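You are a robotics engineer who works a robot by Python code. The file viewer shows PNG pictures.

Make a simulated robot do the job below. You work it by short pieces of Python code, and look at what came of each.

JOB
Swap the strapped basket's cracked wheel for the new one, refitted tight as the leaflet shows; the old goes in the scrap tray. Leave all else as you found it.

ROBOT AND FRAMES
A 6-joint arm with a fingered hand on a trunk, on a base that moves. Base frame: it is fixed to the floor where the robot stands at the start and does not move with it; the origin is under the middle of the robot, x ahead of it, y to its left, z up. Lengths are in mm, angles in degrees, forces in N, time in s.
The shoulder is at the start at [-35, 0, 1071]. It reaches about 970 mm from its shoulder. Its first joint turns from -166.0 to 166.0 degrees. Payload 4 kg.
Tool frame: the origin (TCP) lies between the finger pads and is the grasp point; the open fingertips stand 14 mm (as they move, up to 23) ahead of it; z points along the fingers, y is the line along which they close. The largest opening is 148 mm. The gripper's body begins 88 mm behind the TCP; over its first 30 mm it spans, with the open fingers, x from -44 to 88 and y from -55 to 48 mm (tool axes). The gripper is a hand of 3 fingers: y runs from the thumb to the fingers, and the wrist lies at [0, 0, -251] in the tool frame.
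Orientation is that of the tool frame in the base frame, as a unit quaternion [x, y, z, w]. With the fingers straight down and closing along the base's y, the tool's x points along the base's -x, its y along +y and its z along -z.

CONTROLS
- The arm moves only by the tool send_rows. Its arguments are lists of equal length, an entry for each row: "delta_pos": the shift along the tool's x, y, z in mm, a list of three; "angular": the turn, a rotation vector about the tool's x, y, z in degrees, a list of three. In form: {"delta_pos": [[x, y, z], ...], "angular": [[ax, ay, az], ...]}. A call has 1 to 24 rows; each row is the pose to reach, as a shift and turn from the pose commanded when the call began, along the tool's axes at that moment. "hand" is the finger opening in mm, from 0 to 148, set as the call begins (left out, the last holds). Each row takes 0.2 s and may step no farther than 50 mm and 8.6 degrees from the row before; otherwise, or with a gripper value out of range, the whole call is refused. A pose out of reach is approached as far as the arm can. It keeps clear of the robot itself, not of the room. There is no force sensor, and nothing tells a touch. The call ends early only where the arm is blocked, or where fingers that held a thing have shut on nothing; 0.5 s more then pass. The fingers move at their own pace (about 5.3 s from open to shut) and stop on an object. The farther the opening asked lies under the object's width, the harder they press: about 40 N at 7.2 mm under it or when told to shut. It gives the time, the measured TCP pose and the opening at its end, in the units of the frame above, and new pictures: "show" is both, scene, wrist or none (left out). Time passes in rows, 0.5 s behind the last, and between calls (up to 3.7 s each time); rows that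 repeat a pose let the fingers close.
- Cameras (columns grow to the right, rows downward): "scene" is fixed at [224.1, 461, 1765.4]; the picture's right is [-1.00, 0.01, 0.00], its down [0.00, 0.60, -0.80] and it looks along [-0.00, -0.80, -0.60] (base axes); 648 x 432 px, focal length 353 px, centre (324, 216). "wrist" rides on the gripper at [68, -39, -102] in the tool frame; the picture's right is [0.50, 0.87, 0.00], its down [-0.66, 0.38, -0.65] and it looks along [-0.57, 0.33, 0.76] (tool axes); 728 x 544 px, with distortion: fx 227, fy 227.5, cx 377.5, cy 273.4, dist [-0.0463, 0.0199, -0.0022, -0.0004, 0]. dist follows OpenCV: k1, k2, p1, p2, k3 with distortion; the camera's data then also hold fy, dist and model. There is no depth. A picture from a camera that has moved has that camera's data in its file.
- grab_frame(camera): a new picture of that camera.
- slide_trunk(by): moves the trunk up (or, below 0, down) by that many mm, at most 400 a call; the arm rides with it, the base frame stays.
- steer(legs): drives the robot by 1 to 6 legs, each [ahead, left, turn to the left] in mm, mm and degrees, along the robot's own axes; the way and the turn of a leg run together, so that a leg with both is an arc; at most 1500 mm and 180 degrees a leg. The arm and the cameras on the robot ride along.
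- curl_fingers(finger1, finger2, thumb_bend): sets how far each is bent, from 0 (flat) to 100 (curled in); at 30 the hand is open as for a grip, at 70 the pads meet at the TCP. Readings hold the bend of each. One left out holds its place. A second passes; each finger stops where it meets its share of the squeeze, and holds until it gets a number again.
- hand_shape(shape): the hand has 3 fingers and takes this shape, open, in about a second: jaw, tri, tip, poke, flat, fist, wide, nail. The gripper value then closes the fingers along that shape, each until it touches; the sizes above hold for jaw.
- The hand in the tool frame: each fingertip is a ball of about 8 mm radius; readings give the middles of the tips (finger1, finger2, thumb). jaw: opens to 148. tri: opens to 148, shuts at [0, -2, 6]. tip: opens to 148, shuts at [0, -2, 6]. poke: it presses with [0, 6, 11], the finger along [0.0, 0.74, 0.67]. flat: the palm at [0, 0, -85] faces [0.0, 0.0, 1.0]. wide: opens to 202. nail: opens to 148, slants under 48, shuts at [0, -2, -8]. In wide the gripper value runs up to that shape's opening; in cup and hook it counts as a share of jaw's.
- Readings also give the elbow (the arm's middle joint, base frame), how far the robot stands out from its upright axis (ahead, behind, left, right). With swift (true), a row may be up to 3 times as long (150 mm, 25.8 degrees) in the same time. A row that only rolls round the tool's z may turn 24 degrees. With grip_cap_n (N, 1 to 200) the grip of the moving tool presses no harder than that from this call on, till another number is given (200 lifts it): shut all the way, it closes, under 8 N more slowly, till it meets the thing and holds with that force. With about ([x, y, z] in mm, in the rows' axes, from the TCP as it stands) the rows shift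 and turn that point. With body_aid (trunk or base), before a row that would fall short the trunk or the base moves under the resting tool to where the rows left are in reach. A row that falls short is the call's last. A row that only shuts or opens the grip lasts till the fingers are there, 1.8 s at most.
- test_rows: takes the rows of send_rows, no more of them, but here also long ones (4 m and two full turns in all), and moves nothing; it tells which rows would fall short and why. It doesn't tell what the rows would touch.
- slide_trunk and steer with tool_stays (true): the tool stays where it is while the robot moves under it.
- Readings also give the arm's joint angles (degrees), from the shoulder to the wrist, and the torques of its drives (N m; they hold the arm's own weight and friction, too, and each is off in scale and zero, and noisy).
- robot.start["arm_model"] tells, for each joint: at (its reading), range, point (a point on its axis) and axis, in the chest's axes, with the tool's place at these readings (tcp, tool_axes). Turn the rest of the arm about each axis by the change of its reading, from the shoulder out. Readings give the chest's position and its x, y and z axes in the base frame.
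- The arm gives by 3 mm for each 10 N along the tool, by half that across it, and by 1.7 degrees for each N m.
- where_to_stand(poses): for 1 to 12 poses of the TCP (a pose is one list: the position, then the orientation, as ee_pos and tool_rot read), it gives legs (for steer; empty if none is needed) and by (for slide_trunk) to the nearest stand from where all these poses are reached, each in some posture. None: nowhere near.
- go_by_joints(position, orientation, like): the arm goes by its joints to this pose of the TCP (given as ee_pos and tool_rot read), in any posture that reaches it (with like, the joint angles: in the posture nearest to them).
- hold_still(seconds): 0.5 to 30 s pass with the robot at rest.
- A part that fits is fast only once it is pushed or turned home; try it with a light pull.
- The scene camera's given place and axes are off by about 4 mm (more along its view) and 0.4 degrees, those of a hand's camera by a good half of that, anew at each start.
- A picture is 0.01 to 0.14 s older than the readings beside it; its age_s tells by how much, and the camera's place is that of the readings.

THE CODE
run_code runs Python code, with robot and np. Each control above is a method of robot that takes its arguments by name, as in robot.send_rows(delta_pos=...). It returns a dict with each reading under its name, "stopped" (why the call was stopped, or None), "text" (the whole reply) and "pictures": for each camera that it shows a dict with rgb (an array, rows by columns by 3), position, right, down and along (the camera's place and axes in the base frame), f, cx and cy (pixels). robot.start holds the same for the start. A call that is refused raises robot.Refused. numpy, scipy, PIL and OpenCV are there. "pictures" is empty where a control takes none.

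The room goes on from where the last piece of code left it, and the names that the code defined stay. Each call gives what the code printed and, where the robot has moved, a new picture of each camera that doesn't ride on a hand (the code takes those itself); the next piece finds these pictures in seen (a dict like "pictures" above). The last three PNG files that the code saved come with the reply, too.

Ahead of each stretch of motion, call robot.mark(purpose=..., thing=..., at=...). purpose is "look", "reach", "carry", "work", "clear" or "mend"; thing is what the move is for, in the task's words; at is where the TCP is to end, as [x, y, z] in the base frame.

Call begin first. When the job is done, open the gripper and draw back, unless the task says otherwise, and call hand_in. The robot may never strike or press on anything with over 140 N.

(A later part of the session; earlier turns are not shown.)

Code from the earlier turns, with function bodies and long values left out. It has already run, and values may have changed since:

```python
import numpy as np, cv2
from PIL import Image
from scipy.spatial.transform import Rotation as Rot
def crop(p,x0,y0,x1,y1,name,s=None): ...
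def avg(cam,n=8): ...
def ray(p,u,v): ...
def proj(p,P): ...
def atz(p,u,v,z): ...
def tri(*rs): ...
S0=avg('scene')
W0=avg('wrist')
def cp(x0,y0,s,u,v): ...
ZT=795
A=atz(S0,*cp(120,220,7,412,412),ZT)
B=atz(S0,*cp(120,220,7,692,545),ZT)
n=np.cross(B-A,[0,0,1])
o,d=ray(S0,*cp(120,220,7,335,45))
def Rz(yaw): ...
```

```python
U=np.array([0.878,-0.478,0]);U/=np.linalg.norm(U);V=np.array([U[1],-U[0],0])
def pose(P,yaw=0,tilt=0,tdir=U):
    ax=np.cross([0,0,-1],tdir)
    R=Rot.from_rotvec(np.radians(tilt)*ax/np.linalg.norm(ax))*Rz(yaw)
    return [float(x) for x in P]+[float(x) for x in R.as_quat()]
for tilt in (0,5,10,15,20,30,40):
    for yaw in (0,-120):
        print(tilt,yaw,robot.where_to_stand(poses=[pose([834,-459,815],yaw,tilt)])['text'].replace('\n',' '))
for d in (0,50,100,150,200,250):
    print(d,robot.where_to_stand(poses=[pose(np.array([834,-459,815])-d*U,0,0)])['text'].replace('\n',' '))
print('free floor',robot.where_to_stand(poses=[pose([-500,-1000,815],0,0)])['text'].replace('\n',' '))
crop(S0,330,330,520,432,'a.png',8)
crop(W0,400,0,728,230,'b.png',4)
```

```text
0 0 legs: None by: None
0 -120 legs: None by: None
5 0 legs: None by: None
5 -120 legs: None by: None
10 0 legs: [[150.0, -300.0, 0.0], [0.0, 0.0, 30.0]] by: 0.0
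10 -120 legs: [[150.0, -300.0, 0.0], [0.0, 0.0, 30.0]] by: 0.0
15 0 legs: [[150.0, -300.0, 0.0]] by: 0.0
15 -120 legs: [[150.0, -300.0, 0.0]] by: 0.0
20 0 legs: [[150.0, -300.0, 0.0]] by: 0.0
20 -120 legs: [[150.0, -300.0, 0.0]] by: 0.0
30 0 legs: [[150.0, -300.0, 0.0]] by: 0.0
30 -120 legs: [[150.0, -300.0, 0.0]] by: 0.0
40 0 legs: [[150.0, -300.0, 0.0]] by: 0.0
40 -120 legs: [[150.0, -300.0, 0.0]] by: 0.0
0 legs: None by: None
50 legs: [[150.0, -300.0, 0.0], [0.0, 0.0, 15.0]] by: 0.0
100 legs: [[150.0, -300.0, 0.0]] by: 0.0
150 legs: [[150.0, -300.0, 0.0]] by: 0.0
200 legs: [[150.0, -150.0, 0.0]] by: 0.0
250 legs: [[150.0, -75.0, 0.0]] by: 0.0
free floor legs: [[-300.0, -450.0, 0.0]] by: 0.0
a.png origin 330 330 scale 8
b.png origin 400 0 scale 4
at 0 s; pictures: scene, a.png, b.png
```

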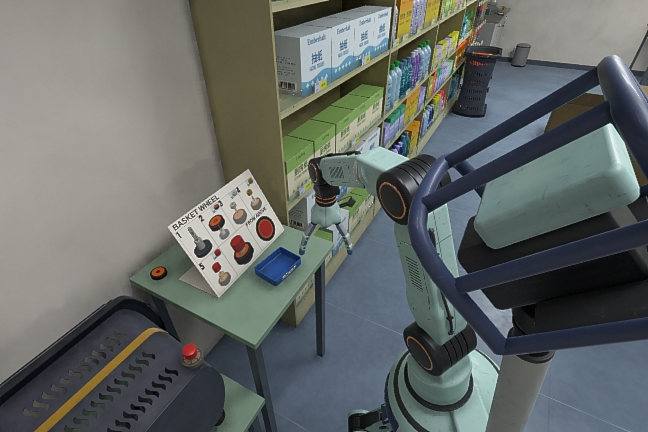

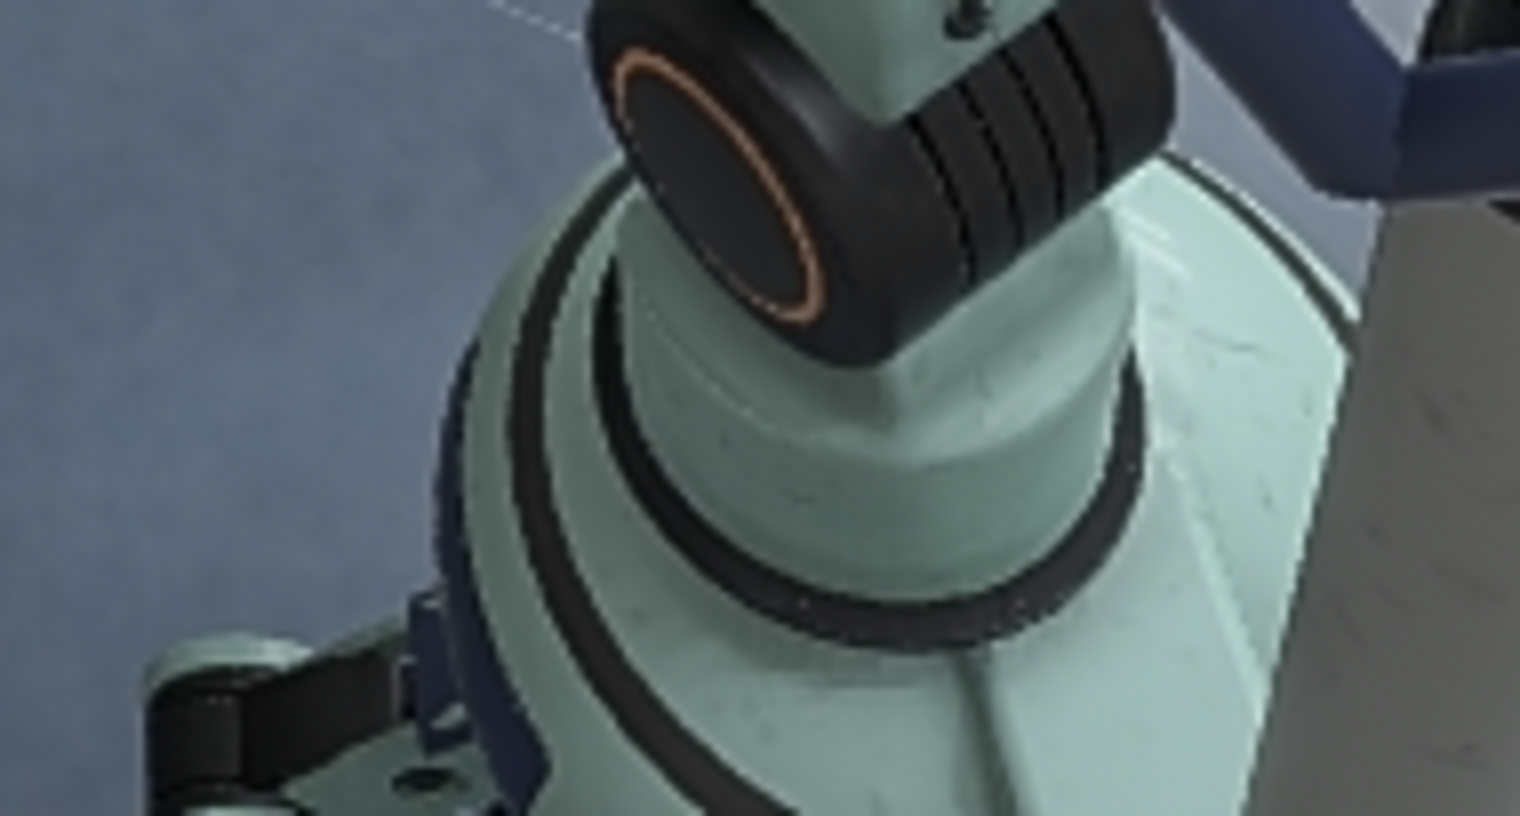

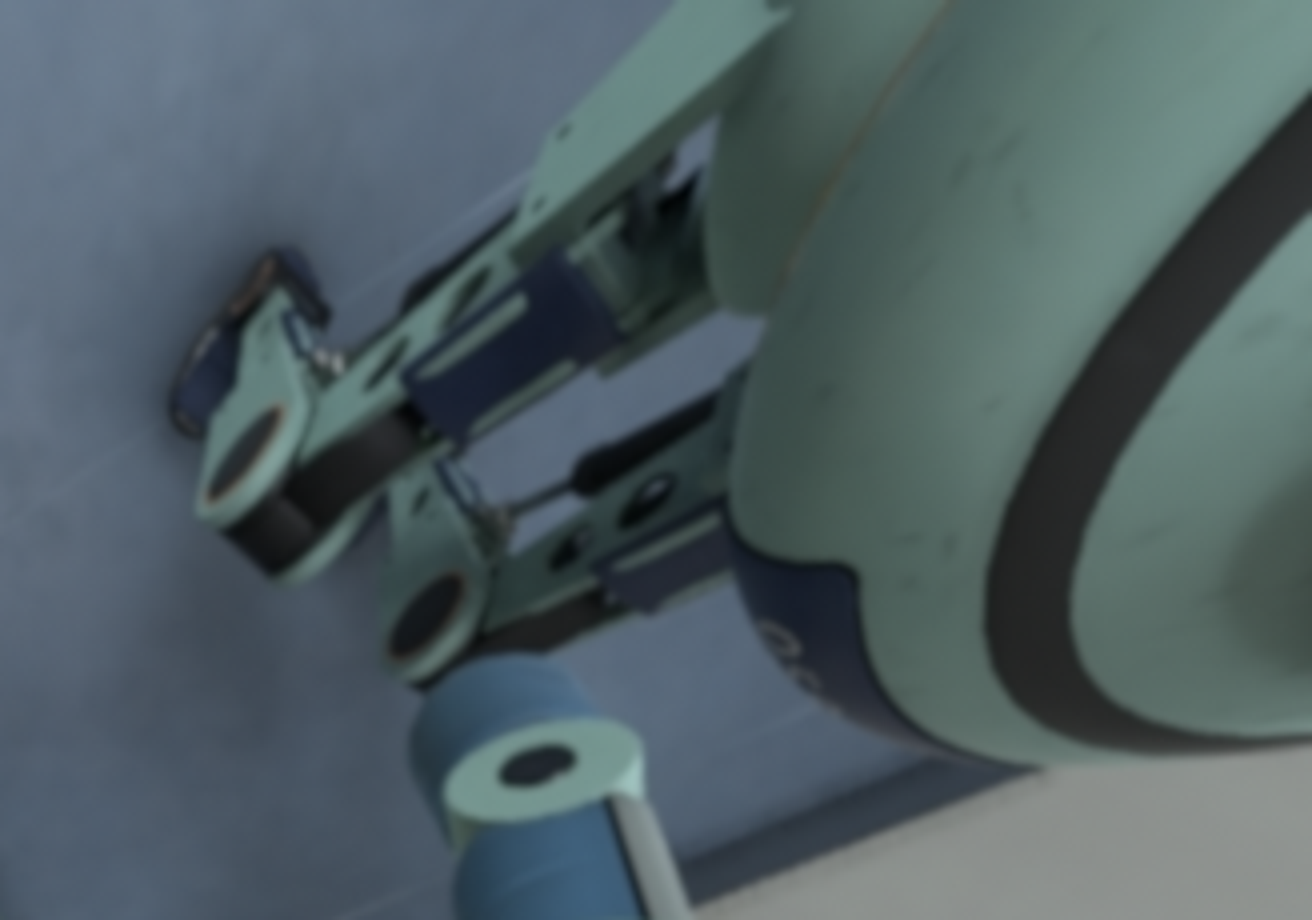

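```python
print(robot.where_to_stand(poses=[pose([800,1000,815],0,0)])['text'].replace('\n',' '))
print(robot.where_to_stand(poses=[pose([900,500,1000],0,0)])['text'].replace('\n',' '))
print(robot.where_to_stand(poses=[pose([900,0,1000],0,0)])['text'].replace('\n',' '))
print('knee',tri(ray(S0,*cp(330,330,8,150,715)),ray(W0,*cp(400,0,4,495*0.5*1.0+0,555))))
for z in (700,750,800,850): print('body front',z,atz(S0,*cp(330,330,8,437,500),z), 'wrist sil',atz(W0,*cp(400,0,4,728,480),z),atz(W0,*cp(400,0,4,705,270),z),atz(W0,*cp(400,0,4,830,720),z))
for z in (350,400,450): print('knee',z,atz(S0,*cp(330,330,8,145,700),z),atz(W0,*cp(400,0,4,200,515),z),atz(W0,*cp(400,0,4,280,582),z),atz(W0,*cp(400,0,4,395,680),z))
print('foot',atz(W0,*cp(400,0,4,175,425),20),atz(W0,*cp(400,0,4,275,250),20))
AM=robot.start['arm_model']
def fk(q,cpos,cax):
    C=np.array(cax).T
    R=np.eye(3);t=np.zeros(3);pts=[];axs=[]
    for i in range(7):
        p=np.array(AM['point'][i]);a=np.array(AM['axis'][i],float)
        pts.append(R@p+t);axs.append(R@a)
        if np.linalg.norm(a)<.5: continue
        Ri=Rot.from_rotvec(np.radians(q[i]-AM['at'][i])*a/np.linalg.norm(a)).as_matrix()
        t=R@(p-Ri@p)+t;R=R@Ri
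    T=R@np.array(AM['tcp'])+t;A=R@np.array(AM['tool_axes']).T
    return C@T+cpos,C@A,[C@p+cpos for p in pts],[C@a for a in axs]
s=robot.start
print(fk(s['joint angles'],np.array(s['chest position']),s['chest axes'])[:3])
```

```text
legs: None by: None
legs: [[450.0, 225.0, 0.0]] by: 0.0
legs: [[450.0, 150.0, 0.0]] by: 0.0
knee (array([ 134.49, -114.07,  407.74]), [1.3, 1.3])
body front 700 [ 39.97 -65.99 700.  ] wrist sil [ 14.25 -62.6  700.  ] [ -17.1  -137.64  700.  ] [ 44.27  84.   700.  ]
body front 750 [ 48.61 -41.26 750.  ] wrist sil [ 28.59 -98.29 750.  ] [   0.64 -165.18  750.  ] [ 55.35  32.38 750.  ]
body front 800 [ 57.25 -16.53 800.  ] wrist sil [  42.92 -133.98  800.  ] [  18.38 -192.72  800.  ] [ 66.42 -19.24 800.  ]
body front 850 [ 65.9    8.21 850.  ] wrist sil [  57.26 -169.67  850.  ] [  36.13 -220.26  850.  ] [ 77.5  -70.86 850.  ]
knee 350 [ 131.34 -145.17  350.  ] [ 133.33 -143.5   350.  ] [135.84 -57.   350.  ] [140.28  82.51 350.  ]
knee 400 [ 134.62 -123.76  400.  ] [ 134.12 -158.78  400.  ] [136.48 -77.62 400.  ] [140.64  53.28 400.  ]
knee 450 [ 137.89 -102.34  450.  ] [ 134.92 -174.06  450.  ] [137.12 -98.24 450.  ] [141.01  24.05 450.  ]
foot [  80.4  -118.23   20.  ] [ -68.62 -124.73   20.  ]
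(array([ 213.49, -351.46, 1056.9 ]), array([[-1., -0., -0.],
       [-0.,  1.,  0.],
       [ 0.,  0., -1.]]), [array([-63.51,  -0.6 , 905.93]), array([ -35.13,   -0.6 , 1071.02]), array([ -11.15,   -9.42, 1180.44]), array([  63.11,  -62.58, 1428.96]), array([ 120.15, -163.42, 1412.94]), array([ 213.62, -351.48, 1307.54]), array([ 213.61, -351.55, 1237.52])])
at 0 s; pictures: scene
```

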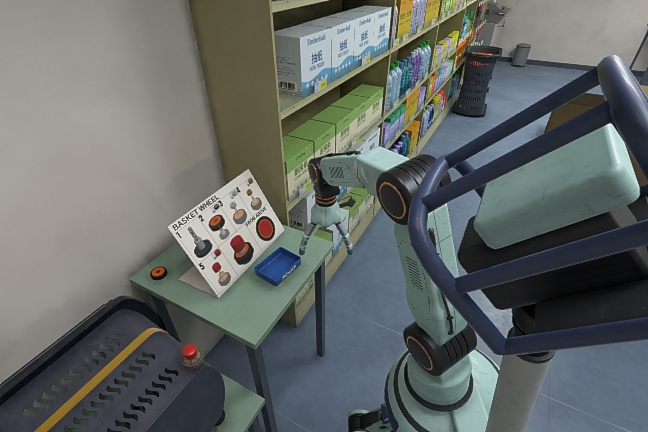

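```python
from scipy.interpolate import PchipInterpolator
LOG=[]
class St: pass
C=St(); C.P=np.array([214.0,-351.0,1057.3]); C.yaw=0.0; C.tilt=np.zeros(2)
def Rof(yaw,tilt=(0,0)): return Rot.from_rotvec(np.radians([tilt[0],tilt[1],0]))*Rz(yaw)
def rows_of(states):
    R0=Rof(C.yaw,C.tilt)
    dp=[R0.inv().apply(s[:3]-C.P).tolist() for s in states]
    an=[]
    for s in states:
        if np.allclose(s[4:6],C.tilt): an.append([0.0,0.0,float(-(s[3]-C.yaw))])
        else: an.append(np.degrees((R0.inv()*Rof(s[3],s[4:6])).as_rotvec()).tolist())
    return dp,an
def cur(): return np.r_[C.P,C.yaw,C.tilt]
def st(P,yaw=None,tilt=None): return np.r_[np.array(P,float),C.yaw if yaw is None else yaw,C.tilt if tilt is None else tilt]
def path(wps,v=40,w=8.0,n=None,ease=True):
    W=np.array([cur()]+list(wps))
    vs=np.broadcast_to(v,(len(W)-1,))
    seg=[max(np.linalg.norm(b[:3]-a[:3])/vv,np.linalg.norm(b[3:]-a[3:])/w,0.3) for a,b,vv in zip(W[:-1],W[1:],vs)]
    t=np.r_[0,np.cumsum(seg)];f=PchipInterpolator(t,W)
    N=n or int(np.ceil(t[-1]+(1 if ease else 0)))
    while True:
        wt=np.ones(N)
        if ease and N>2: wt[0]=wt[-1]=0.5
        S=f(np.cumsum(wt)/wt.sum()*t[-1]);S[-1]=W[-1]
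        D=np.diff(np.vstack([W[0],S]),axis=0)
        if np.linalg.norm(D[:,:3],axis=1).max()<49.5 and np.linalg.norm(D[:,3:],axis=1).max()<max(8.5,w*1.04): return S
        N+=1
def rep(r):
    R=Rot.from_quat(r['tool_rot']);e=np.degrees((R*Rof(C.yaw,C.tilt).inv()).as_rotvec())
    print('t',r['time_s'],'stop',r['stopped'],'cmd',cur(),'ee',r['ee_pos'],'err',np.array(r['ee_pos'])-C.P,'rot err',e,'grip',r['grip_width'])
    print('   tips',r['fingertips'],'bend',r['bend'],'\n   q',r['joint angles'],'tau',r['joint torques'])
def run(S,hand=None,cap=None,quiet=False,**kw):
    S=np.array(S)
    for i in range(0,len(S),24):
        dp,an=rows_of(S[i:i+24]);k=dict(kw)
        if hand is not None and i==0:k['hand']=hand
        if cap is not None and i==0:k['grip_cap_n']=cap
        r=robot.send_rows(delta_pos=dp,angular=an,**k)
        s=S[i:i+24][-1];C.P=s[:3].copy();C.yaw=float(s[3]);C.tilt=s[4:6].copy();C.r=r
        LOG.append((cur(),r))
        if not quiet or r['stopped']: rep(r)
        if r['stopped']: print(r['text']); raise RuntimeError('stopped')
    return r
def test(S):
    dp,an=rows_of(np.array(S));return robot.test_rows(delta_pos=dp,angular=an)['text']
PICS={}
def snap(name,n=6):
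    p=avg('wrist',n);p['cmd']=cur();p['r']=C.r;PICS[name]=p
    R=Rot.from_quat(C.r['tool_rot'])
    print(name,'cam in tool (read)',R.inv().apply(p['position']-C.r['ee_pos']),'(cmd)',Rof(C.yaw,C.tilt).inv().apply(p['position']-C.P))
    return p
S=path([st([560,-105,1000],-110),st([591,-89,955],-120)])
print(len(S),test(S))
print(test([st([591,-89,955],-120),st([591,-89,860],-120),st([591,-89,1000],-200)]))
```

```text
17 every row is in reach
fingertips at the last pose, as now bent (base frame): [[662.0, -48.0, 949.0], [591.0, -171.0, 949.0], [520.0, -48.0, 949.0]]
every row is in reach
fingertips at the last pose, as now bent (base frame): [[644.0, -152.0, 994.0], [510.0, -103.0, 994.0], [619.0, -12.0, 994.0]]
at 0 s; pictures: scene
```

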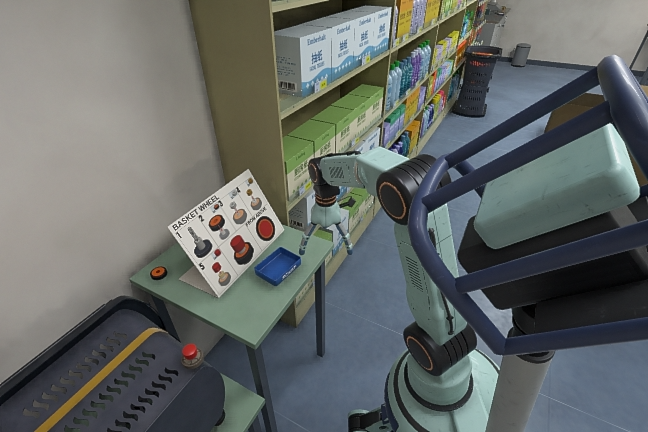

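```python
robot.mark(purpose='reach',thing='red cap on the cracked wheel',at=[591,-89,900])
run(S[:11],hand=72);A1=snap('A1')
run(S[11:]);A2=snap('A2')
crop(A1,0,0,728,544,'a.png',2);crop(A2,0,0,728,544,'b.png',2)
```

```text
t 2.8 stop None cmd [ 471.39 -158.56 1029.16  -81.62    0.      0.  ] ee [470.4, -158.8, 1030.1] err [-0.99 -0.24  0.94] rot err [-0.32 -0.02  0.06] grip 71.8
   tips [[38.2, 22.1, 6.7], [-37.9, 22.2, 5.6], [-0.3, -44.7, 6.2]] bend [51.0, 51.0, 51.0] 
   q [19.0, 17.1, 0.0, 88.1, 3.3, 65.6, -28.6] tau [0.22, -22.76, 0.18, -8.63, 0.01, -0.54, 0.15]
A1 cam in tool (read) [  66.46  -39.64 -102.46] (cmd) [  66.9   -40.68 -103.04]
t 4.4 stop None cmd [ 591.  -89.  955. -120.    0.    0.] ee [589.3, -86.7, 954.0] err [-1.7  2.3 -1. ] rot err [0. 0. 0.] grip 71.6
   tips [[38.2, 22.1, 6.7], [-37.9, 22.2, 5.6], [-0.3, -44.7, 6.2]] bend [51.0, 51.0, 51.0] 
   q [8.4, 36.9, 0.0, 65.7, 1.5, 67.7, 21.2] tau [0.43, -29.4, 0.11, -9.17, 0.1, -0.47, 0.08]
A2 cam in tool (read) [  67.79  -37.18 -103.2 ] (cmd) [  68.94  -39.8  -102.2 ]
a.png origin 0 0 scale 2
b.png origin 0 0 scale 2
at 4 s; pictures: scene, a.png, b.png
```

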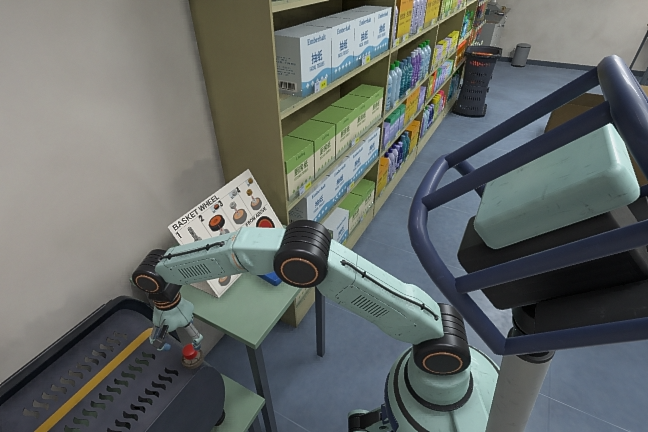

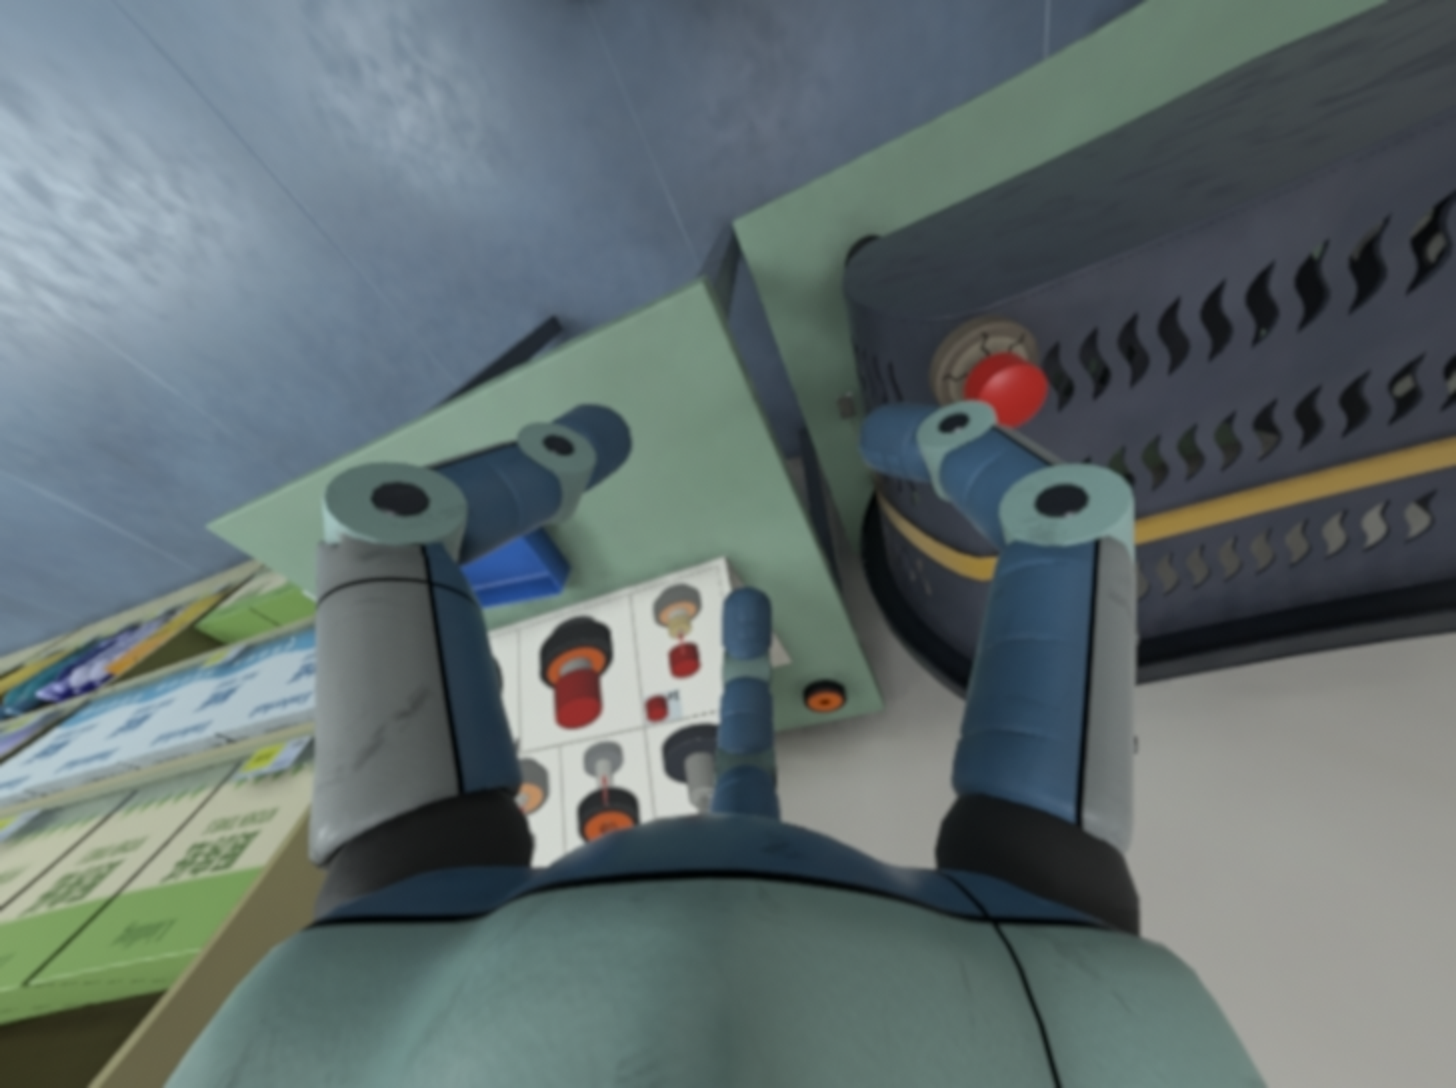

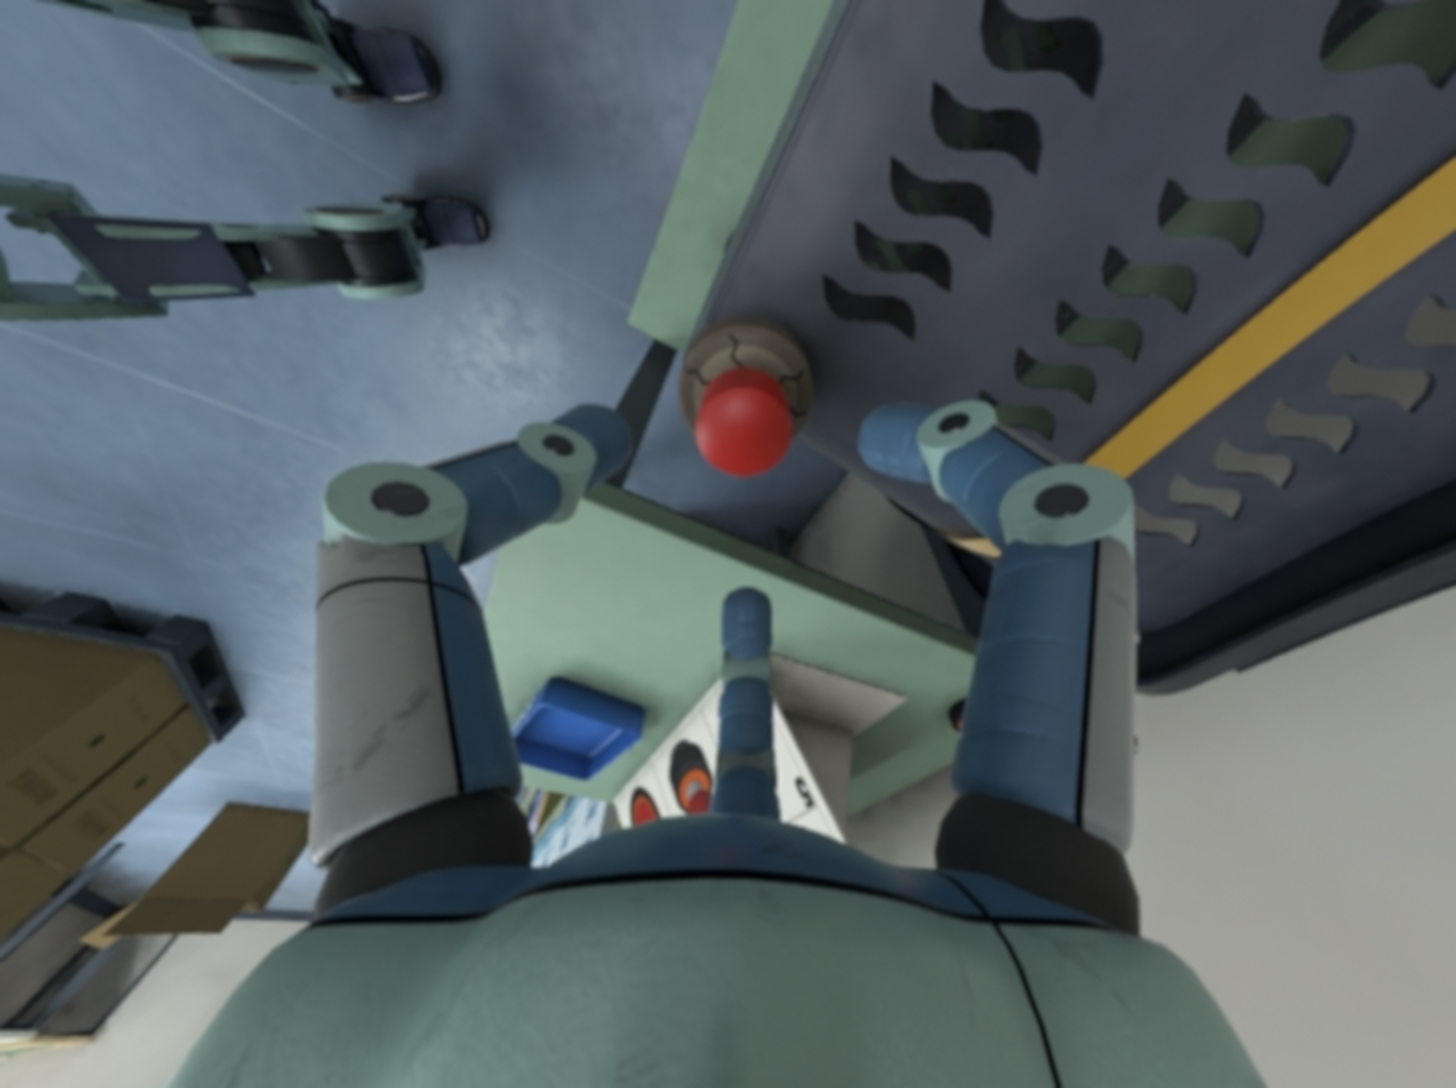

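```python
S1=avg('scene')
for c,r in LOG:
    T,A,_,_=fk(r['joint angles'],np.array(r['chest position']),r['chest axes']);print(T-c[:3],r['chest position'],r['robot x, y, heading'],r['stands out'])
def crops(items,name,s):
    ims=[Image.fromarray(np.clip(p['rgb'][y0:y1,x0:x1],0,255).astype(np.uint8)).resize(((x1-x0)*s,(y1-y0)*s),Image.BICUBIC) for p,x0,y0,x1,y1 in items]
    W=sum(i.width for i in ims);H=max(i.height for i in ims);o=Image.new('RGB',(W,H));x=0
    for i in ims:o.paste(i,(x,0));x+=i.width
    o.save(name)
crop(A1,455,145,535,225,'a.png',12);crop(A2,328,152,418,247,'b.png',12);crop(A1,340,260,460,380,'c.png',9)
```

```text
[-0.85 -2.29  1.36] [-65.0, -0.7, 1076.0] [-0.1, 0.1, -0.0] [525.0, 303.0, 359.0, 260.0]
[-0.01  0.59 -0.2 ] [-65.0, -0.5, 1076.1] [-0.1, 0.1, -0.0] [661.0, 303.0, 359.0, 260.0]
a.png origin 455 145 scale 12
b.png origin 328 152 scale 12
c.png origin 340 260 scale 9
at 4 s; pictures: a.png, b.png, c.png
```

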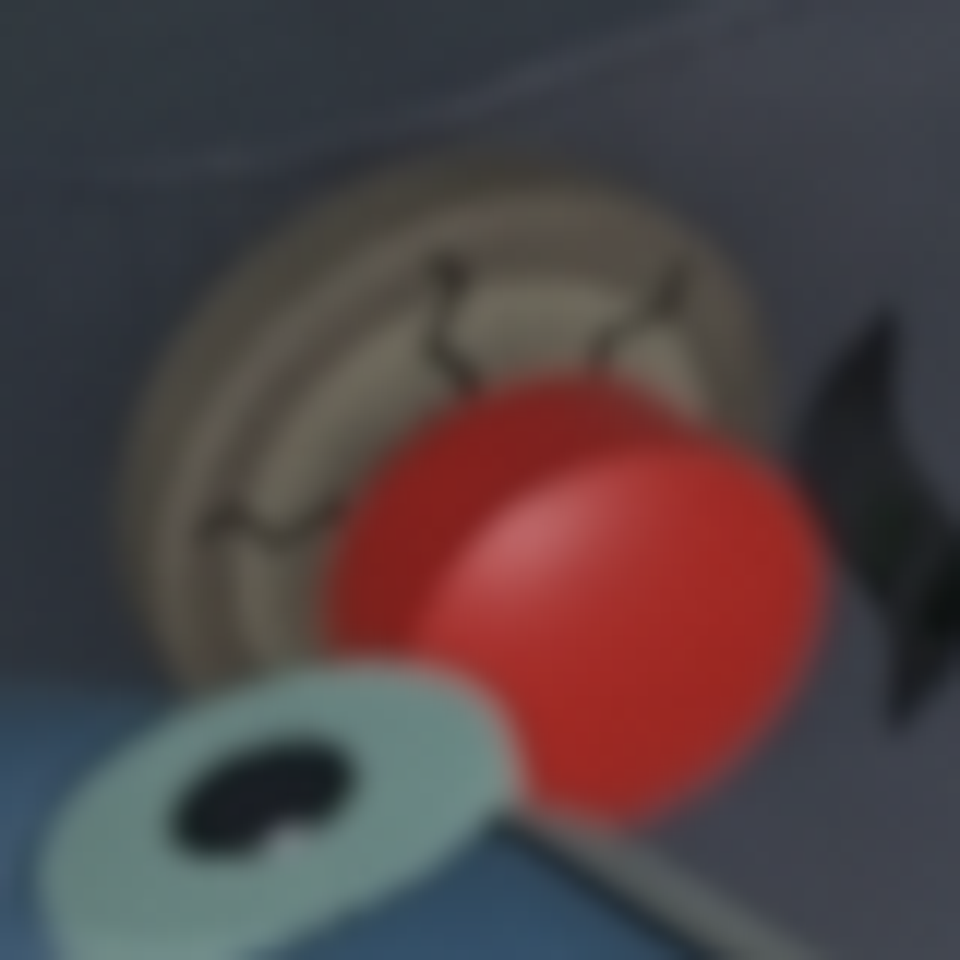

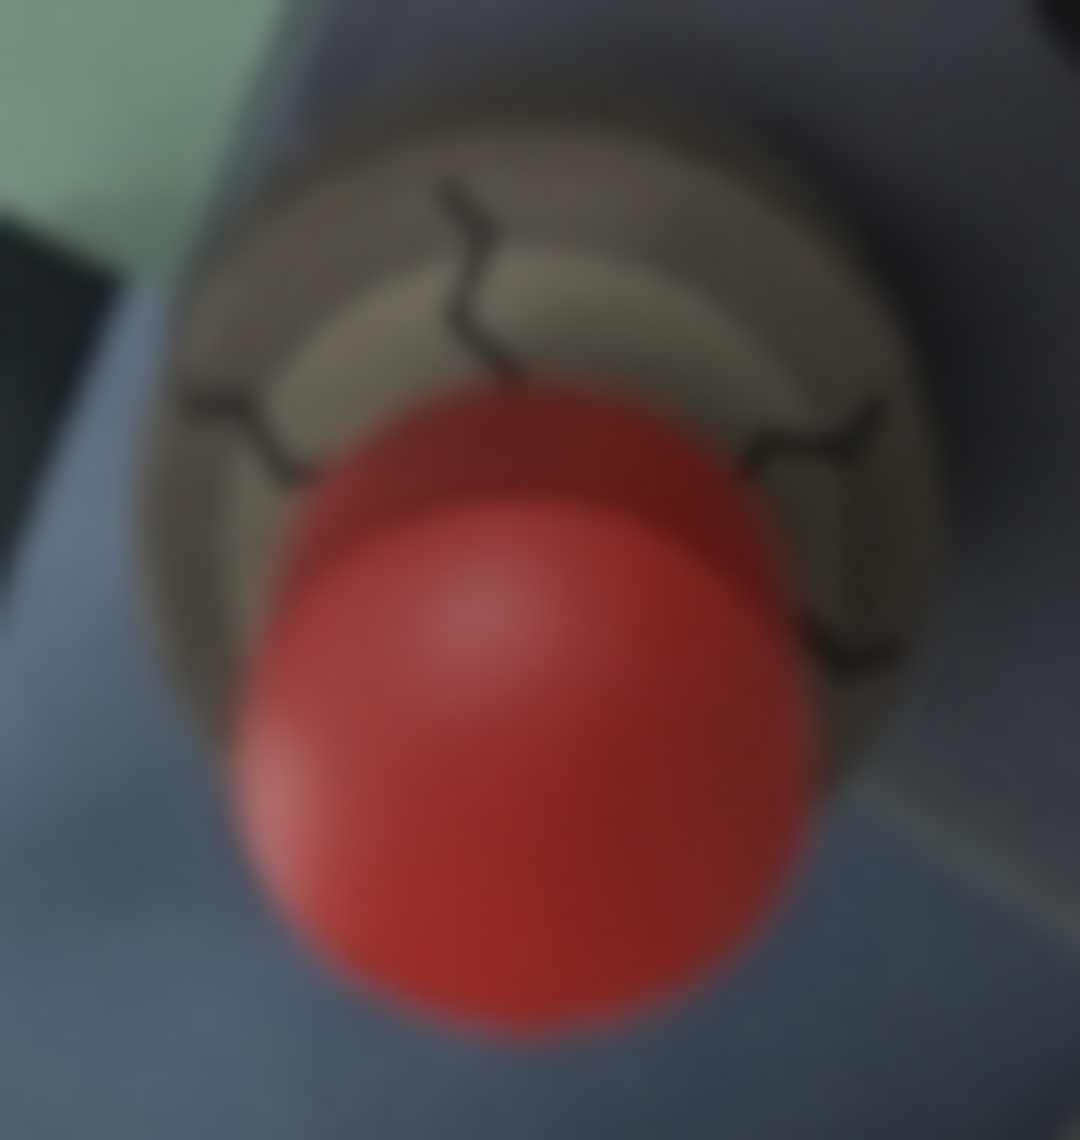

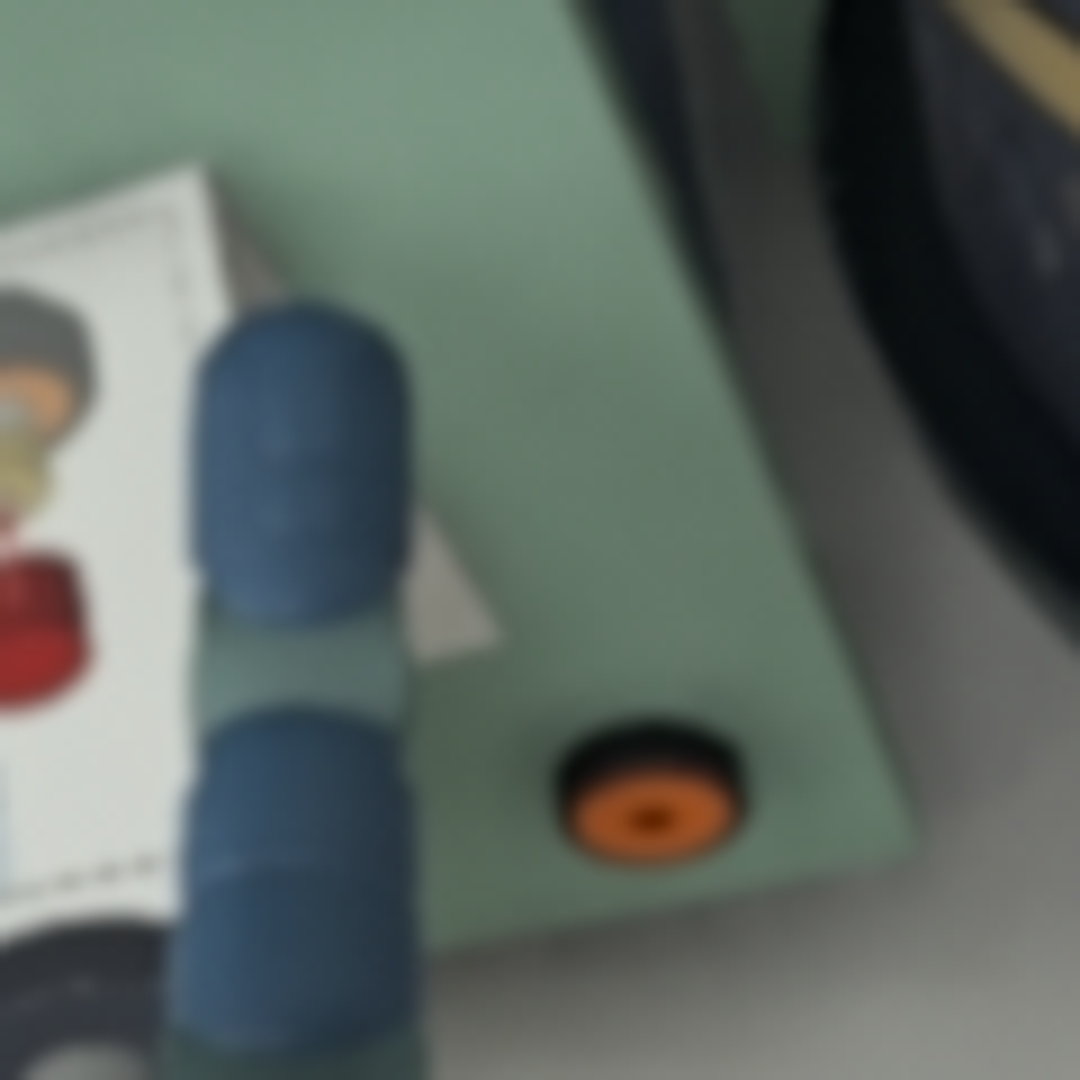

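```python
from scipy.optimize import least_squares
W0['cmd']=np.array([214.0,-351.0,1057.3,0,0,0]);W0['r']=robot.start;PICS['W0']=W0;PICS['S0']=S0
for n in ('W0','A1','A2'):
    p=PICS[n];R=Rof(p['cmd'][3]).inv();print(n,[np.round(R.apply(p[k]),4).tolist() for k in('right','down','along')])
CAMP=np.array([68.0,-39.2,-102.0])
a=np.radians(30);b=np.arccos(0.7566)
CAMR=np.array([[np.sin(a),np.cos(a),0],[-np.cos(b)*np.cos(a),np.cos(b)*np.sin(a),-np.sin(b)],[-np.sin(b)*np.cos(a),np.sin(b)*np.sin(a),np.cos(b)]])
print(CAMR)
def C_(o,s,pts): return [cp(o[0],o[1],s,*q) for q in pts]
PT={} # point observations
def addpt(name,pic,o,s,uv): PT.setdefault(name,[]).append((pic,cp(o[0],o[1],s,*uv)))
addpt('tc','S0',(120,220),7,(945,872));addpt('tc','W0',(0,0),2,(792,578));addpt('tc','A1',(0,0),2,(704,283))
addpt('lf','S0',(120,220),7,(692,545));addpt('lf','W0',(0,220),5,(1492,415));addpt('lf','A1',(340,260),9,(200,160))
addpt('lb','S0',(120,220),7,(412,412));addpt('lb','A1',(340,260),9,(505,643));addpt('lb','A2',(0,0),2,(907,697))
addpt('tw','S0',(120,220),7,(68,412));addpt('tw','A1',(340,260),9,(920,850))
addpt('tf','S0',(120,220),7,(1495,162));addpt('tf','A1',(0,0),2,(207,526))
addpt('low','S0',(0,280),6,(1590,716));addpt('low','W0',(0,0),2,(783,440));addpt('low','A1',(0,0),2,(735,222));addpt('low','A2',(0,0),2,(629,322))
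addpt('nw','S0',(140,255),25,(452,412));addpt('nw','A1',(340,260),9,(652,818))
addpt('crack1','A1',(455,145),12,(438,345));addpt('crack1','A2',(328,152),12,(458,315))
for n,o in PT.items(): print(n,tri(*[ray(PICS[p],*uv) for p,uv in o]))
CI={} # circle observations
def addci(name,pic,o,s,pts): CI.setdefault(name,[]).extend([(pic,uv) for uv in C_(o,s,pts)])
addci('captop','A2',(328,152),12,[(525,498),(400,522),(300,595),(232,770),(275,905),(380,1003),(530,1043),(680,1000),(785,890),(820,760),(750,585),(650,520)])
addci('captop','A1',(455,145),12,[(412,640),(470,540),(560,470),(680,442),(780,480),(828,580),(790,700),(700,790)])
addci('captop','S0',(165,330),20,[(340,430),(400,320),(530,268),(610,300),(630,360),(580,460),(440,520),(370,495)])
addci('capbot','A2',(328,152),12,[(320,480),(410,405),(530,378),(650,403),(740,475)])
addci('capbot','A1',(455,145),12,[(325,600),(365,490),(450,410),(560,372),(640,385)])
def fitc(obs,x0,cams=PICS):
    rs=[ray(cams[p],*uv) for p,uv in obs]
    def f(x): return [np.linalg.norm((o+d*(x[2]-o[2])/d[2])[:2]-x[:2])-x[3] for o,d in rs]
    s=least_squares(f,x0);return s.x,np.round(s.fun,1)
print(fitc([o for o in CI['captop'] if o[0]!='S0'],[591,-89,900,19]))
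print(fitc(CI['captop'],[591,-89,900,19]))
print(fitc(CI['capbot'],[591,-89,870,19]))
```

```text
W0 [[0.5006, 0.8657, 0.0008], [-0.6546, 0.3791, -0.654], [-0.5665, 0.3268, 0.7566]]
A1 [[0.5032, 0.8641, 0.0025], [-0.6522, 0.3817, -0.655], [-0.5669, 0.328, 0.7556]]
A2 [[0.4996, 0.8663, -0.0007], [-0.6555, 0.3774, -0.6541], [-0.5664, 0.3271, 0.7564]]
[[ 0.5   0.87  0.  ]
 [-0.66  0.38 -0.65]
 [-0.57  0.33  0.76]]
tc (array([ 436.21, -171.65,  791.9 ]), [1.1, 4.7, 3.8])
lf (array([ 586.95, -352.21,  798.55]), [2.8, 3.2, 3.5])
lb (array([ 752.37, -439.29,  801.37]), [3.5, 2.4, 1.7])
tw (array([ 945.23, -453.02,  788.89]), [3.2, 3.2])
tf (array([ 180.91, -620.76,  808.67]), [1.4, 1.4])
low (array([ 437.48, -163.72,  456.23]), [0.7, 5.6, 3.1, 3.4])
nw (array([ 842.7 , -474.38,  804.94]), [2.9, 2.9])
crack1 (array([581.3 , -78.8 , 847.52]), [1.7, 1.7])
(array([586.59, -88.76, 901.14,  18.34]), array([ 0.1,  0.1,  0. ,  0.1,  0.1,  0.1,  0.2, -0.2, -0.5, -0.1,  0.4,
        0.3, -0.3,  0.1,  0.2, -0.3, -0.8, -0.2,  0.3,  0.3]))
(array([587.41, -88.21, 899.88,  18.51]), array([-1.1, -0.6, -0.1,  0.9,  1.3,  1.6,  1.4,  0.3, -0.8, -1.1, -1. ,
       -1.1, -0.1,  0. , -0.1, -0.8, -1.4, -0.7,  0.1,  0.3,  1.9, -0.4,
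       -1.8, -1.8, -1. ,  0.8,  2.6,  2.5]))
(array([587.01, -88.7 , 879.99,  17.76]), array([ 0.5,  0.4,  0.2,  0.1, -0.1, -0. ,  0.1, -0.2, -0.4, -0.6]))
at 4 s; pictures: none, as the robot has not moved
```

```python
crops([(A1,270,190,330,255),(A1,350,285,400,350),(A2,420,190,480,255)],'a.png',10)
crops([(W0,185,155,255,215),(W0,492,155,562,215)],'b.png',10)
```

```text
at 4 s; pictures: a.png, b.png
```

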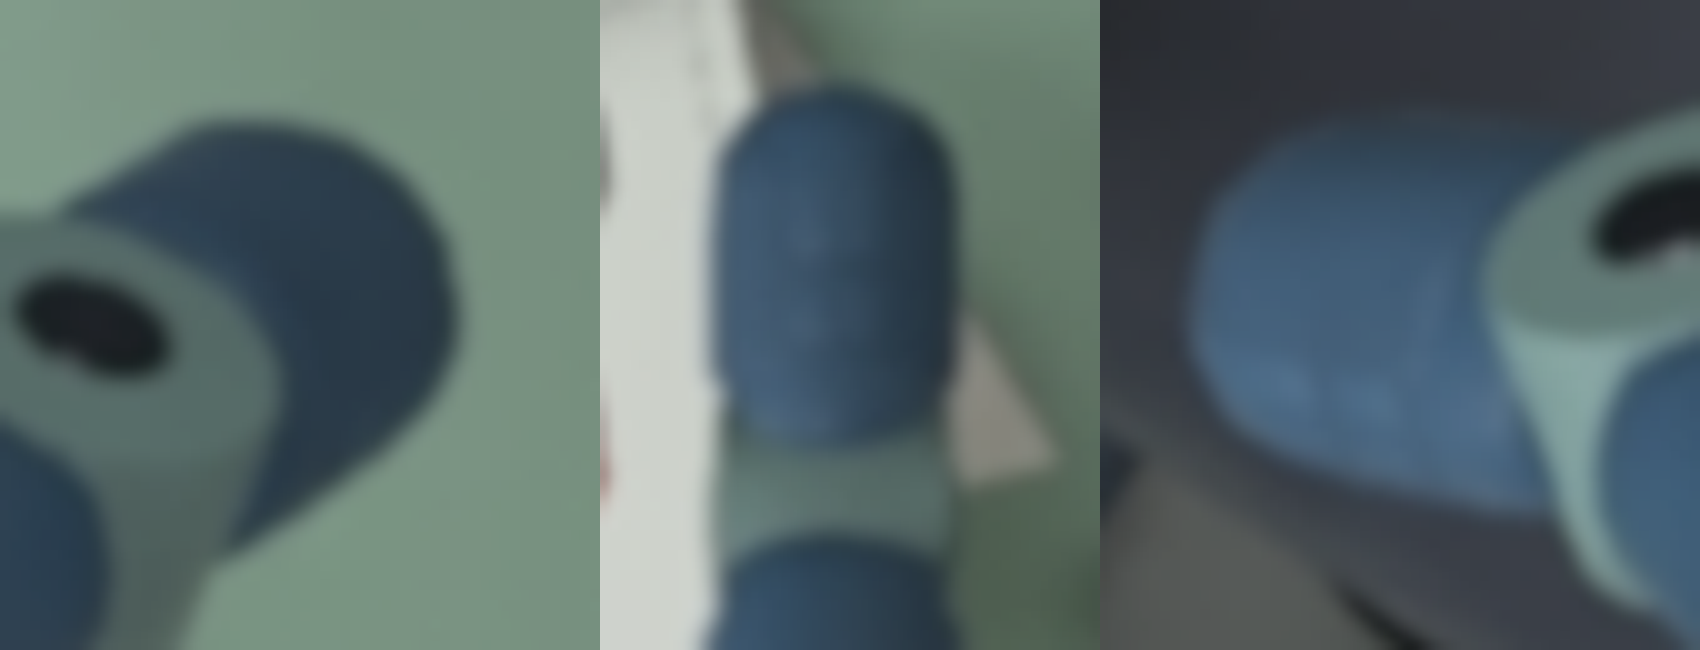

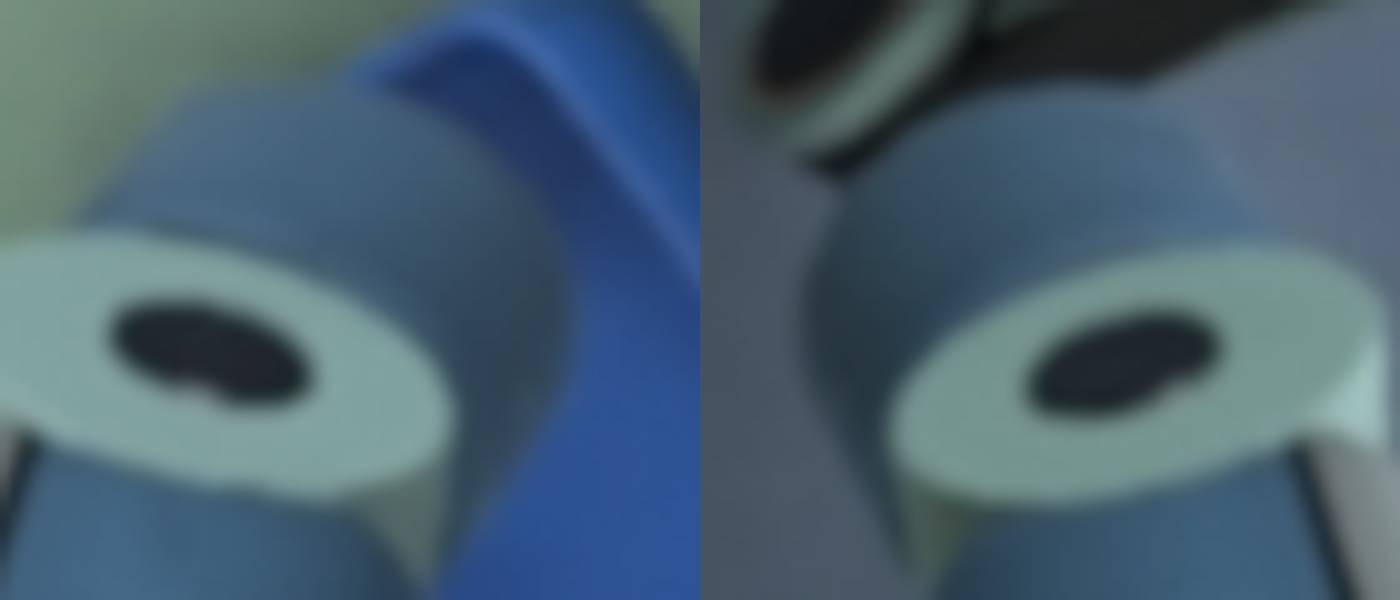

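```python
KW={k:W0[k] for k in('f','fy','cx','cy','dist')}
def norm_xy(p,uv):
    uv=np.array(uv,float).reshape(-1,1,2)
    if 'dist' in p:
        K=np.array([[p['f'],0,p['cx']],[0,p['fy'],p['cy']],[0,0,1]])
        xy=cv2.undistortPointsIter(uv,K,np.array(p['dist']),None,None,(3,100,1e-9))[:,0]
    else: xy=(uv[:,0]-[p['cx'],p['cy']])/p['f']
    d=np.c_[xy,np.ones(len(xy))];return d/np.linalg.norm(d,axis=1)[:,None]
def mount(m): return CAMP+m[:3], Rot.from_rotvec(np.radians(m[3:6])).apply(CAMR)
def mkcam(name,m,e):
    p=PICS[name]
    if 'dist' not in p: 
        return p['position']+e[:3],Rot.from_rotvec(np.radians(e[3:])).apply(np.array([p['right'],p['down'],p['along']]))
    c=p['cmd'];R=Rot.from_rotvec(np.radians(e[3:]))*Rof(c[3],c[4:6]);o,A=mount(m)
    return c[:3]+e[:3]+R.apply(o),R.apply(A)
def prior_e(name):
    p=PICS[name]
    if 'dist' not in p: return np.zeros(6),np.array([5,5,5,.4,.4,.4])
    c=p['cmd'];r=p['r'];R0=Rof(c[3],c[4:6])
    A=np.array([p['right'],p['down'],p['along']]);Rc=Rot.align_vectors(A,CAMR)[0]
    e1=np.r_[p['position']-Rc.apply(CAMP)-c[:3],np.degrees((Rc*R0.inv()).as_rotvec())]
    e2=np.r_[np.array(r['ee_pos'])-c[:3],np.degrees((Rot.from_quat(r['tool_rot'])*R0.inv()).as_rotvec())]
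    T,M,_,_=fk(r['joint angles'],np.array(r['chest position']),r['chest axes'])
    e3=np.r_[T-c[:3],np.degrees((Rot.from_matrix(M)*R0.inv()).as_rotvec())]
    p['e123']=(e1,e2,e3)
    return (e1+e2+e3)/4,np.array([.6,.6,.6,.08,.08,.08])
for n in('W0','A1','A2'): prior_e(n);print(n,*PICS[n]['e123'],sep='\n   ')
SYM=[(cp(185,155,10,210,353),cp(492,155,10,1123-700,363)),(cp(0,0,2,381.5,498.5),cp(0,0,2,1097.5,499))]
MID=[cp(350,285,10,835-600,250),cp(350,285,10,833-600,600)]
BALL=[([38.0,22.0,6.2],C_((270,190),10,[(330,132),(410,190),(455,280),(445,370)])),([-38,22,6.2],C_((350,285),10,[(130,140),(175,100),(238,84),(300,103),(345,150)])),([0,-44,6.2],C_((420,190),10,[(200,135),(120,200),(88,310),(130,420)]))]
def BA(verbose=True,init={}):
    names=sorted({p for o in list(PT.values())+list(CI.values()) for p,_ in o})
    pri=[prior_e(n) for n in names]
    pn=list(PT);cn=list(CI)
    dP={n:[(p,norm_xy(PICS[p],uv)[0]) for p,uv in PT[n]] for n in pn}
    dC={n:[(p,norm_xy(PICS[p],[uv for q,uv in CI[n] if q==p])) for p in {q for q,_ in CI[n]}] for n in cn}
    dS=[norm_xy(KW,s) for s in SYM];dM=norm_xy(KW,MID);dB=[(np.array(c),norm_xy(KW,u)) for c,u in BALL]
    x0=np.r_[np.zeros(6),np.concatenate([p[0] for p in pri]),np.concatenate([tri(*[ray(PICS[p],*uv) for p,uv in PT[n]])[0] for n in pn]),np.concatenate([CINIT[n] for n in cn])]
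    nrm=np.array([.5,.8660,0])
    def un(x):
        k=6+6*len(names);return x[:6],x[6:k].reshape(-1,6),x[k:k+3*len(pn)].reshape(-1,3),x[k+3*len(pn):].reshape(-1,4)
    def f(x):
        m,E,P,Cc=un(x);res=[m/np.array([2.5,2.5,2.5,.3,.3,.3])]
        cams={}
        for n,e,(mu,sg) in zip(names,E,pri): res.append((e-mu)/sg);cams[n]=mkcam(n,m,e)
        for n,X in zip(pn,P):
            for p,d in dP[n]:
                o,A=cams[p];v=A@(X-o);res.append((v/np.linalg.norm(v)-d)*PICS[p]['f']/0.5)
        for n,c in zip(cn,Cc):
            for p,d in dC[n]:
                o,A=cams[p];D=d@A;t=(c[2]-o[2])/D[:,2];Q=o+D*t[:,None]
                res.append((np.linalg.norm(Q[:,:2]-c[:2],axis=1)-c[3])/t*PICS[p]['f']/0.8)
        o,A=mount(m)
        for d in dS:
            D=d@A;d2=D[1]-2*(D[1]@nrm)*nrm;o2=o-2*(o@nrm)*nrm
            X=o+D[0]*(100 if d is dS[0] else 60);v=X-o2;res.append((v/np.linalg.norm(v)-d2)*227/0.8)
        D=dM@A;res.append(np.array([(o+D[0]*158)@nrm,(o+D[1]*155)@nrm])/0.3)
        for c,d in dB:
            D=d@A;res.append((np.linalg.norm(np.cross(c-o,D),axis=1)-8.2)/1.2)
        for g in EXTRA: res.append(np.atleast_1d(g(dict(zip(pn,P)),dict(zip(cn,Cc)))))
        return np.concatenate(res)
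    s=least_squares(f,x0,loss='soft_l1',f_scale=2);m,E,P,Cc=un(s.x)
    sd=un(np.sqrt(np.diag(np.linalg.pinv(s.jac.T@s.jac))))
    C.m=m;C.E=dict(zip(names,E));C.pts=dict(zip(pn,P));C.cis=dict(zip(cn,Cc))
    print('rms',np.sqrt(np.mean(s.fun**2)),'mount',m,'+-',sd[0])
    if verbose:
        for n,e in zip(names,E):print(' ',n,e)
        for n,X,q in zip(pn,P,sd[2]):print(' ',n,X,q)
    for n,X,q in zip(cn,Cc,sd[3]):print(' ',n,X,q)
def cam(name):
    p=dict(PICS[name]);e=C.E.get(name if 'dist' in p else 'S0')
    if e is None:e=prior_e(name)[0]
    o,A=mkcam(name,C.m,e);p.update(position=o,right=A[0],down=A[1],along=A[2]);return p
CINIT={'captop':[587,-89,901,18],'capbot':[587,-89,880,18]}
EXTRA=[lambda P,c:np.array([P['tc'][2]-P['tw'][2],P['tc'][2]-P['tf'][2],P['lb'][2]-P['tc'][2]-1.5,P['lf'][2]-P['tc'][2]-1.5])/1.0]
BA()
```

```text
W0
   [ 0.23 -0.92  0.91 -0.04 -0.03  0.04]
   [0.6 1.5 0.  0.  0.  0. ]
   [-0.51 -0.46 -0.4   0.03  0.03  0.02]
A1
   [-1.17 -1.39  1.15 -0.15  0.06  0.22]
   [-0.99 -0.24  0.94 -0.32 -0.02  0.06]
   [-0.85 -2.29  1.36 -0.15  0.03  0.11]
A2
   [-0.03  1.08  0.22 -0.02 -0.04 -0.03]
   [-1.7  2.3 -1.   0.   0.   0. ]
   [-0.01  0.59 -0.2  -0.04 -0.07 -0.04]
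rms 10.604096907695094 mount [-7.48  6.49 11.57  0.02  0.13 -0.25] +- [1.74 1.1  2.06 0.14 0.18 0.1 ]
  A1 [-1.79 -0.82  0.69 -0.16  0.11  0.11]
  A2 [ 0.03  1.39 -0.16 -0.   -0.06 -0.01]
  S0 [  4.12 -17.01  -8.4    0.44  -0.12  -0.2 ]
  W0 [ 0.38 -0.4   0.32 -0.03 -0.04 -0.06]
  tc [ 438.6  -172.37  791.97] [1.14 1.27 2.4 ]
  lf [ 585.99 -348.64  795.02] [1.48 1.49 2.51]
  lb [ 753.04 -440.41  793.56] [2.12 2.55 2.52]
  tw [ 932.7  -445.17  791.71] [3.81 2.94 2.6 ]
  tf [ 184.89 -631.85  791.78] [2.77 3.91 2.57]
  low [ 441.39 -165.43  457.35] [1.44 1.62 4.81]
  nw [ 837.19 -469.86  802.95] [6.24 6.41 6.31]
  crack1 [583.57 -84.35 843.03] [0.79 1.64 2.21]
  captop [589.08 -94.54 895.14  17.74] [0.66 1.55 1.77 0.24]
  capbot [589.17 -94.38 874.5   17.  ] [0.77 1.64 2.81 0.94]
at 4 s; pictures: none, as the robot has not moved
```

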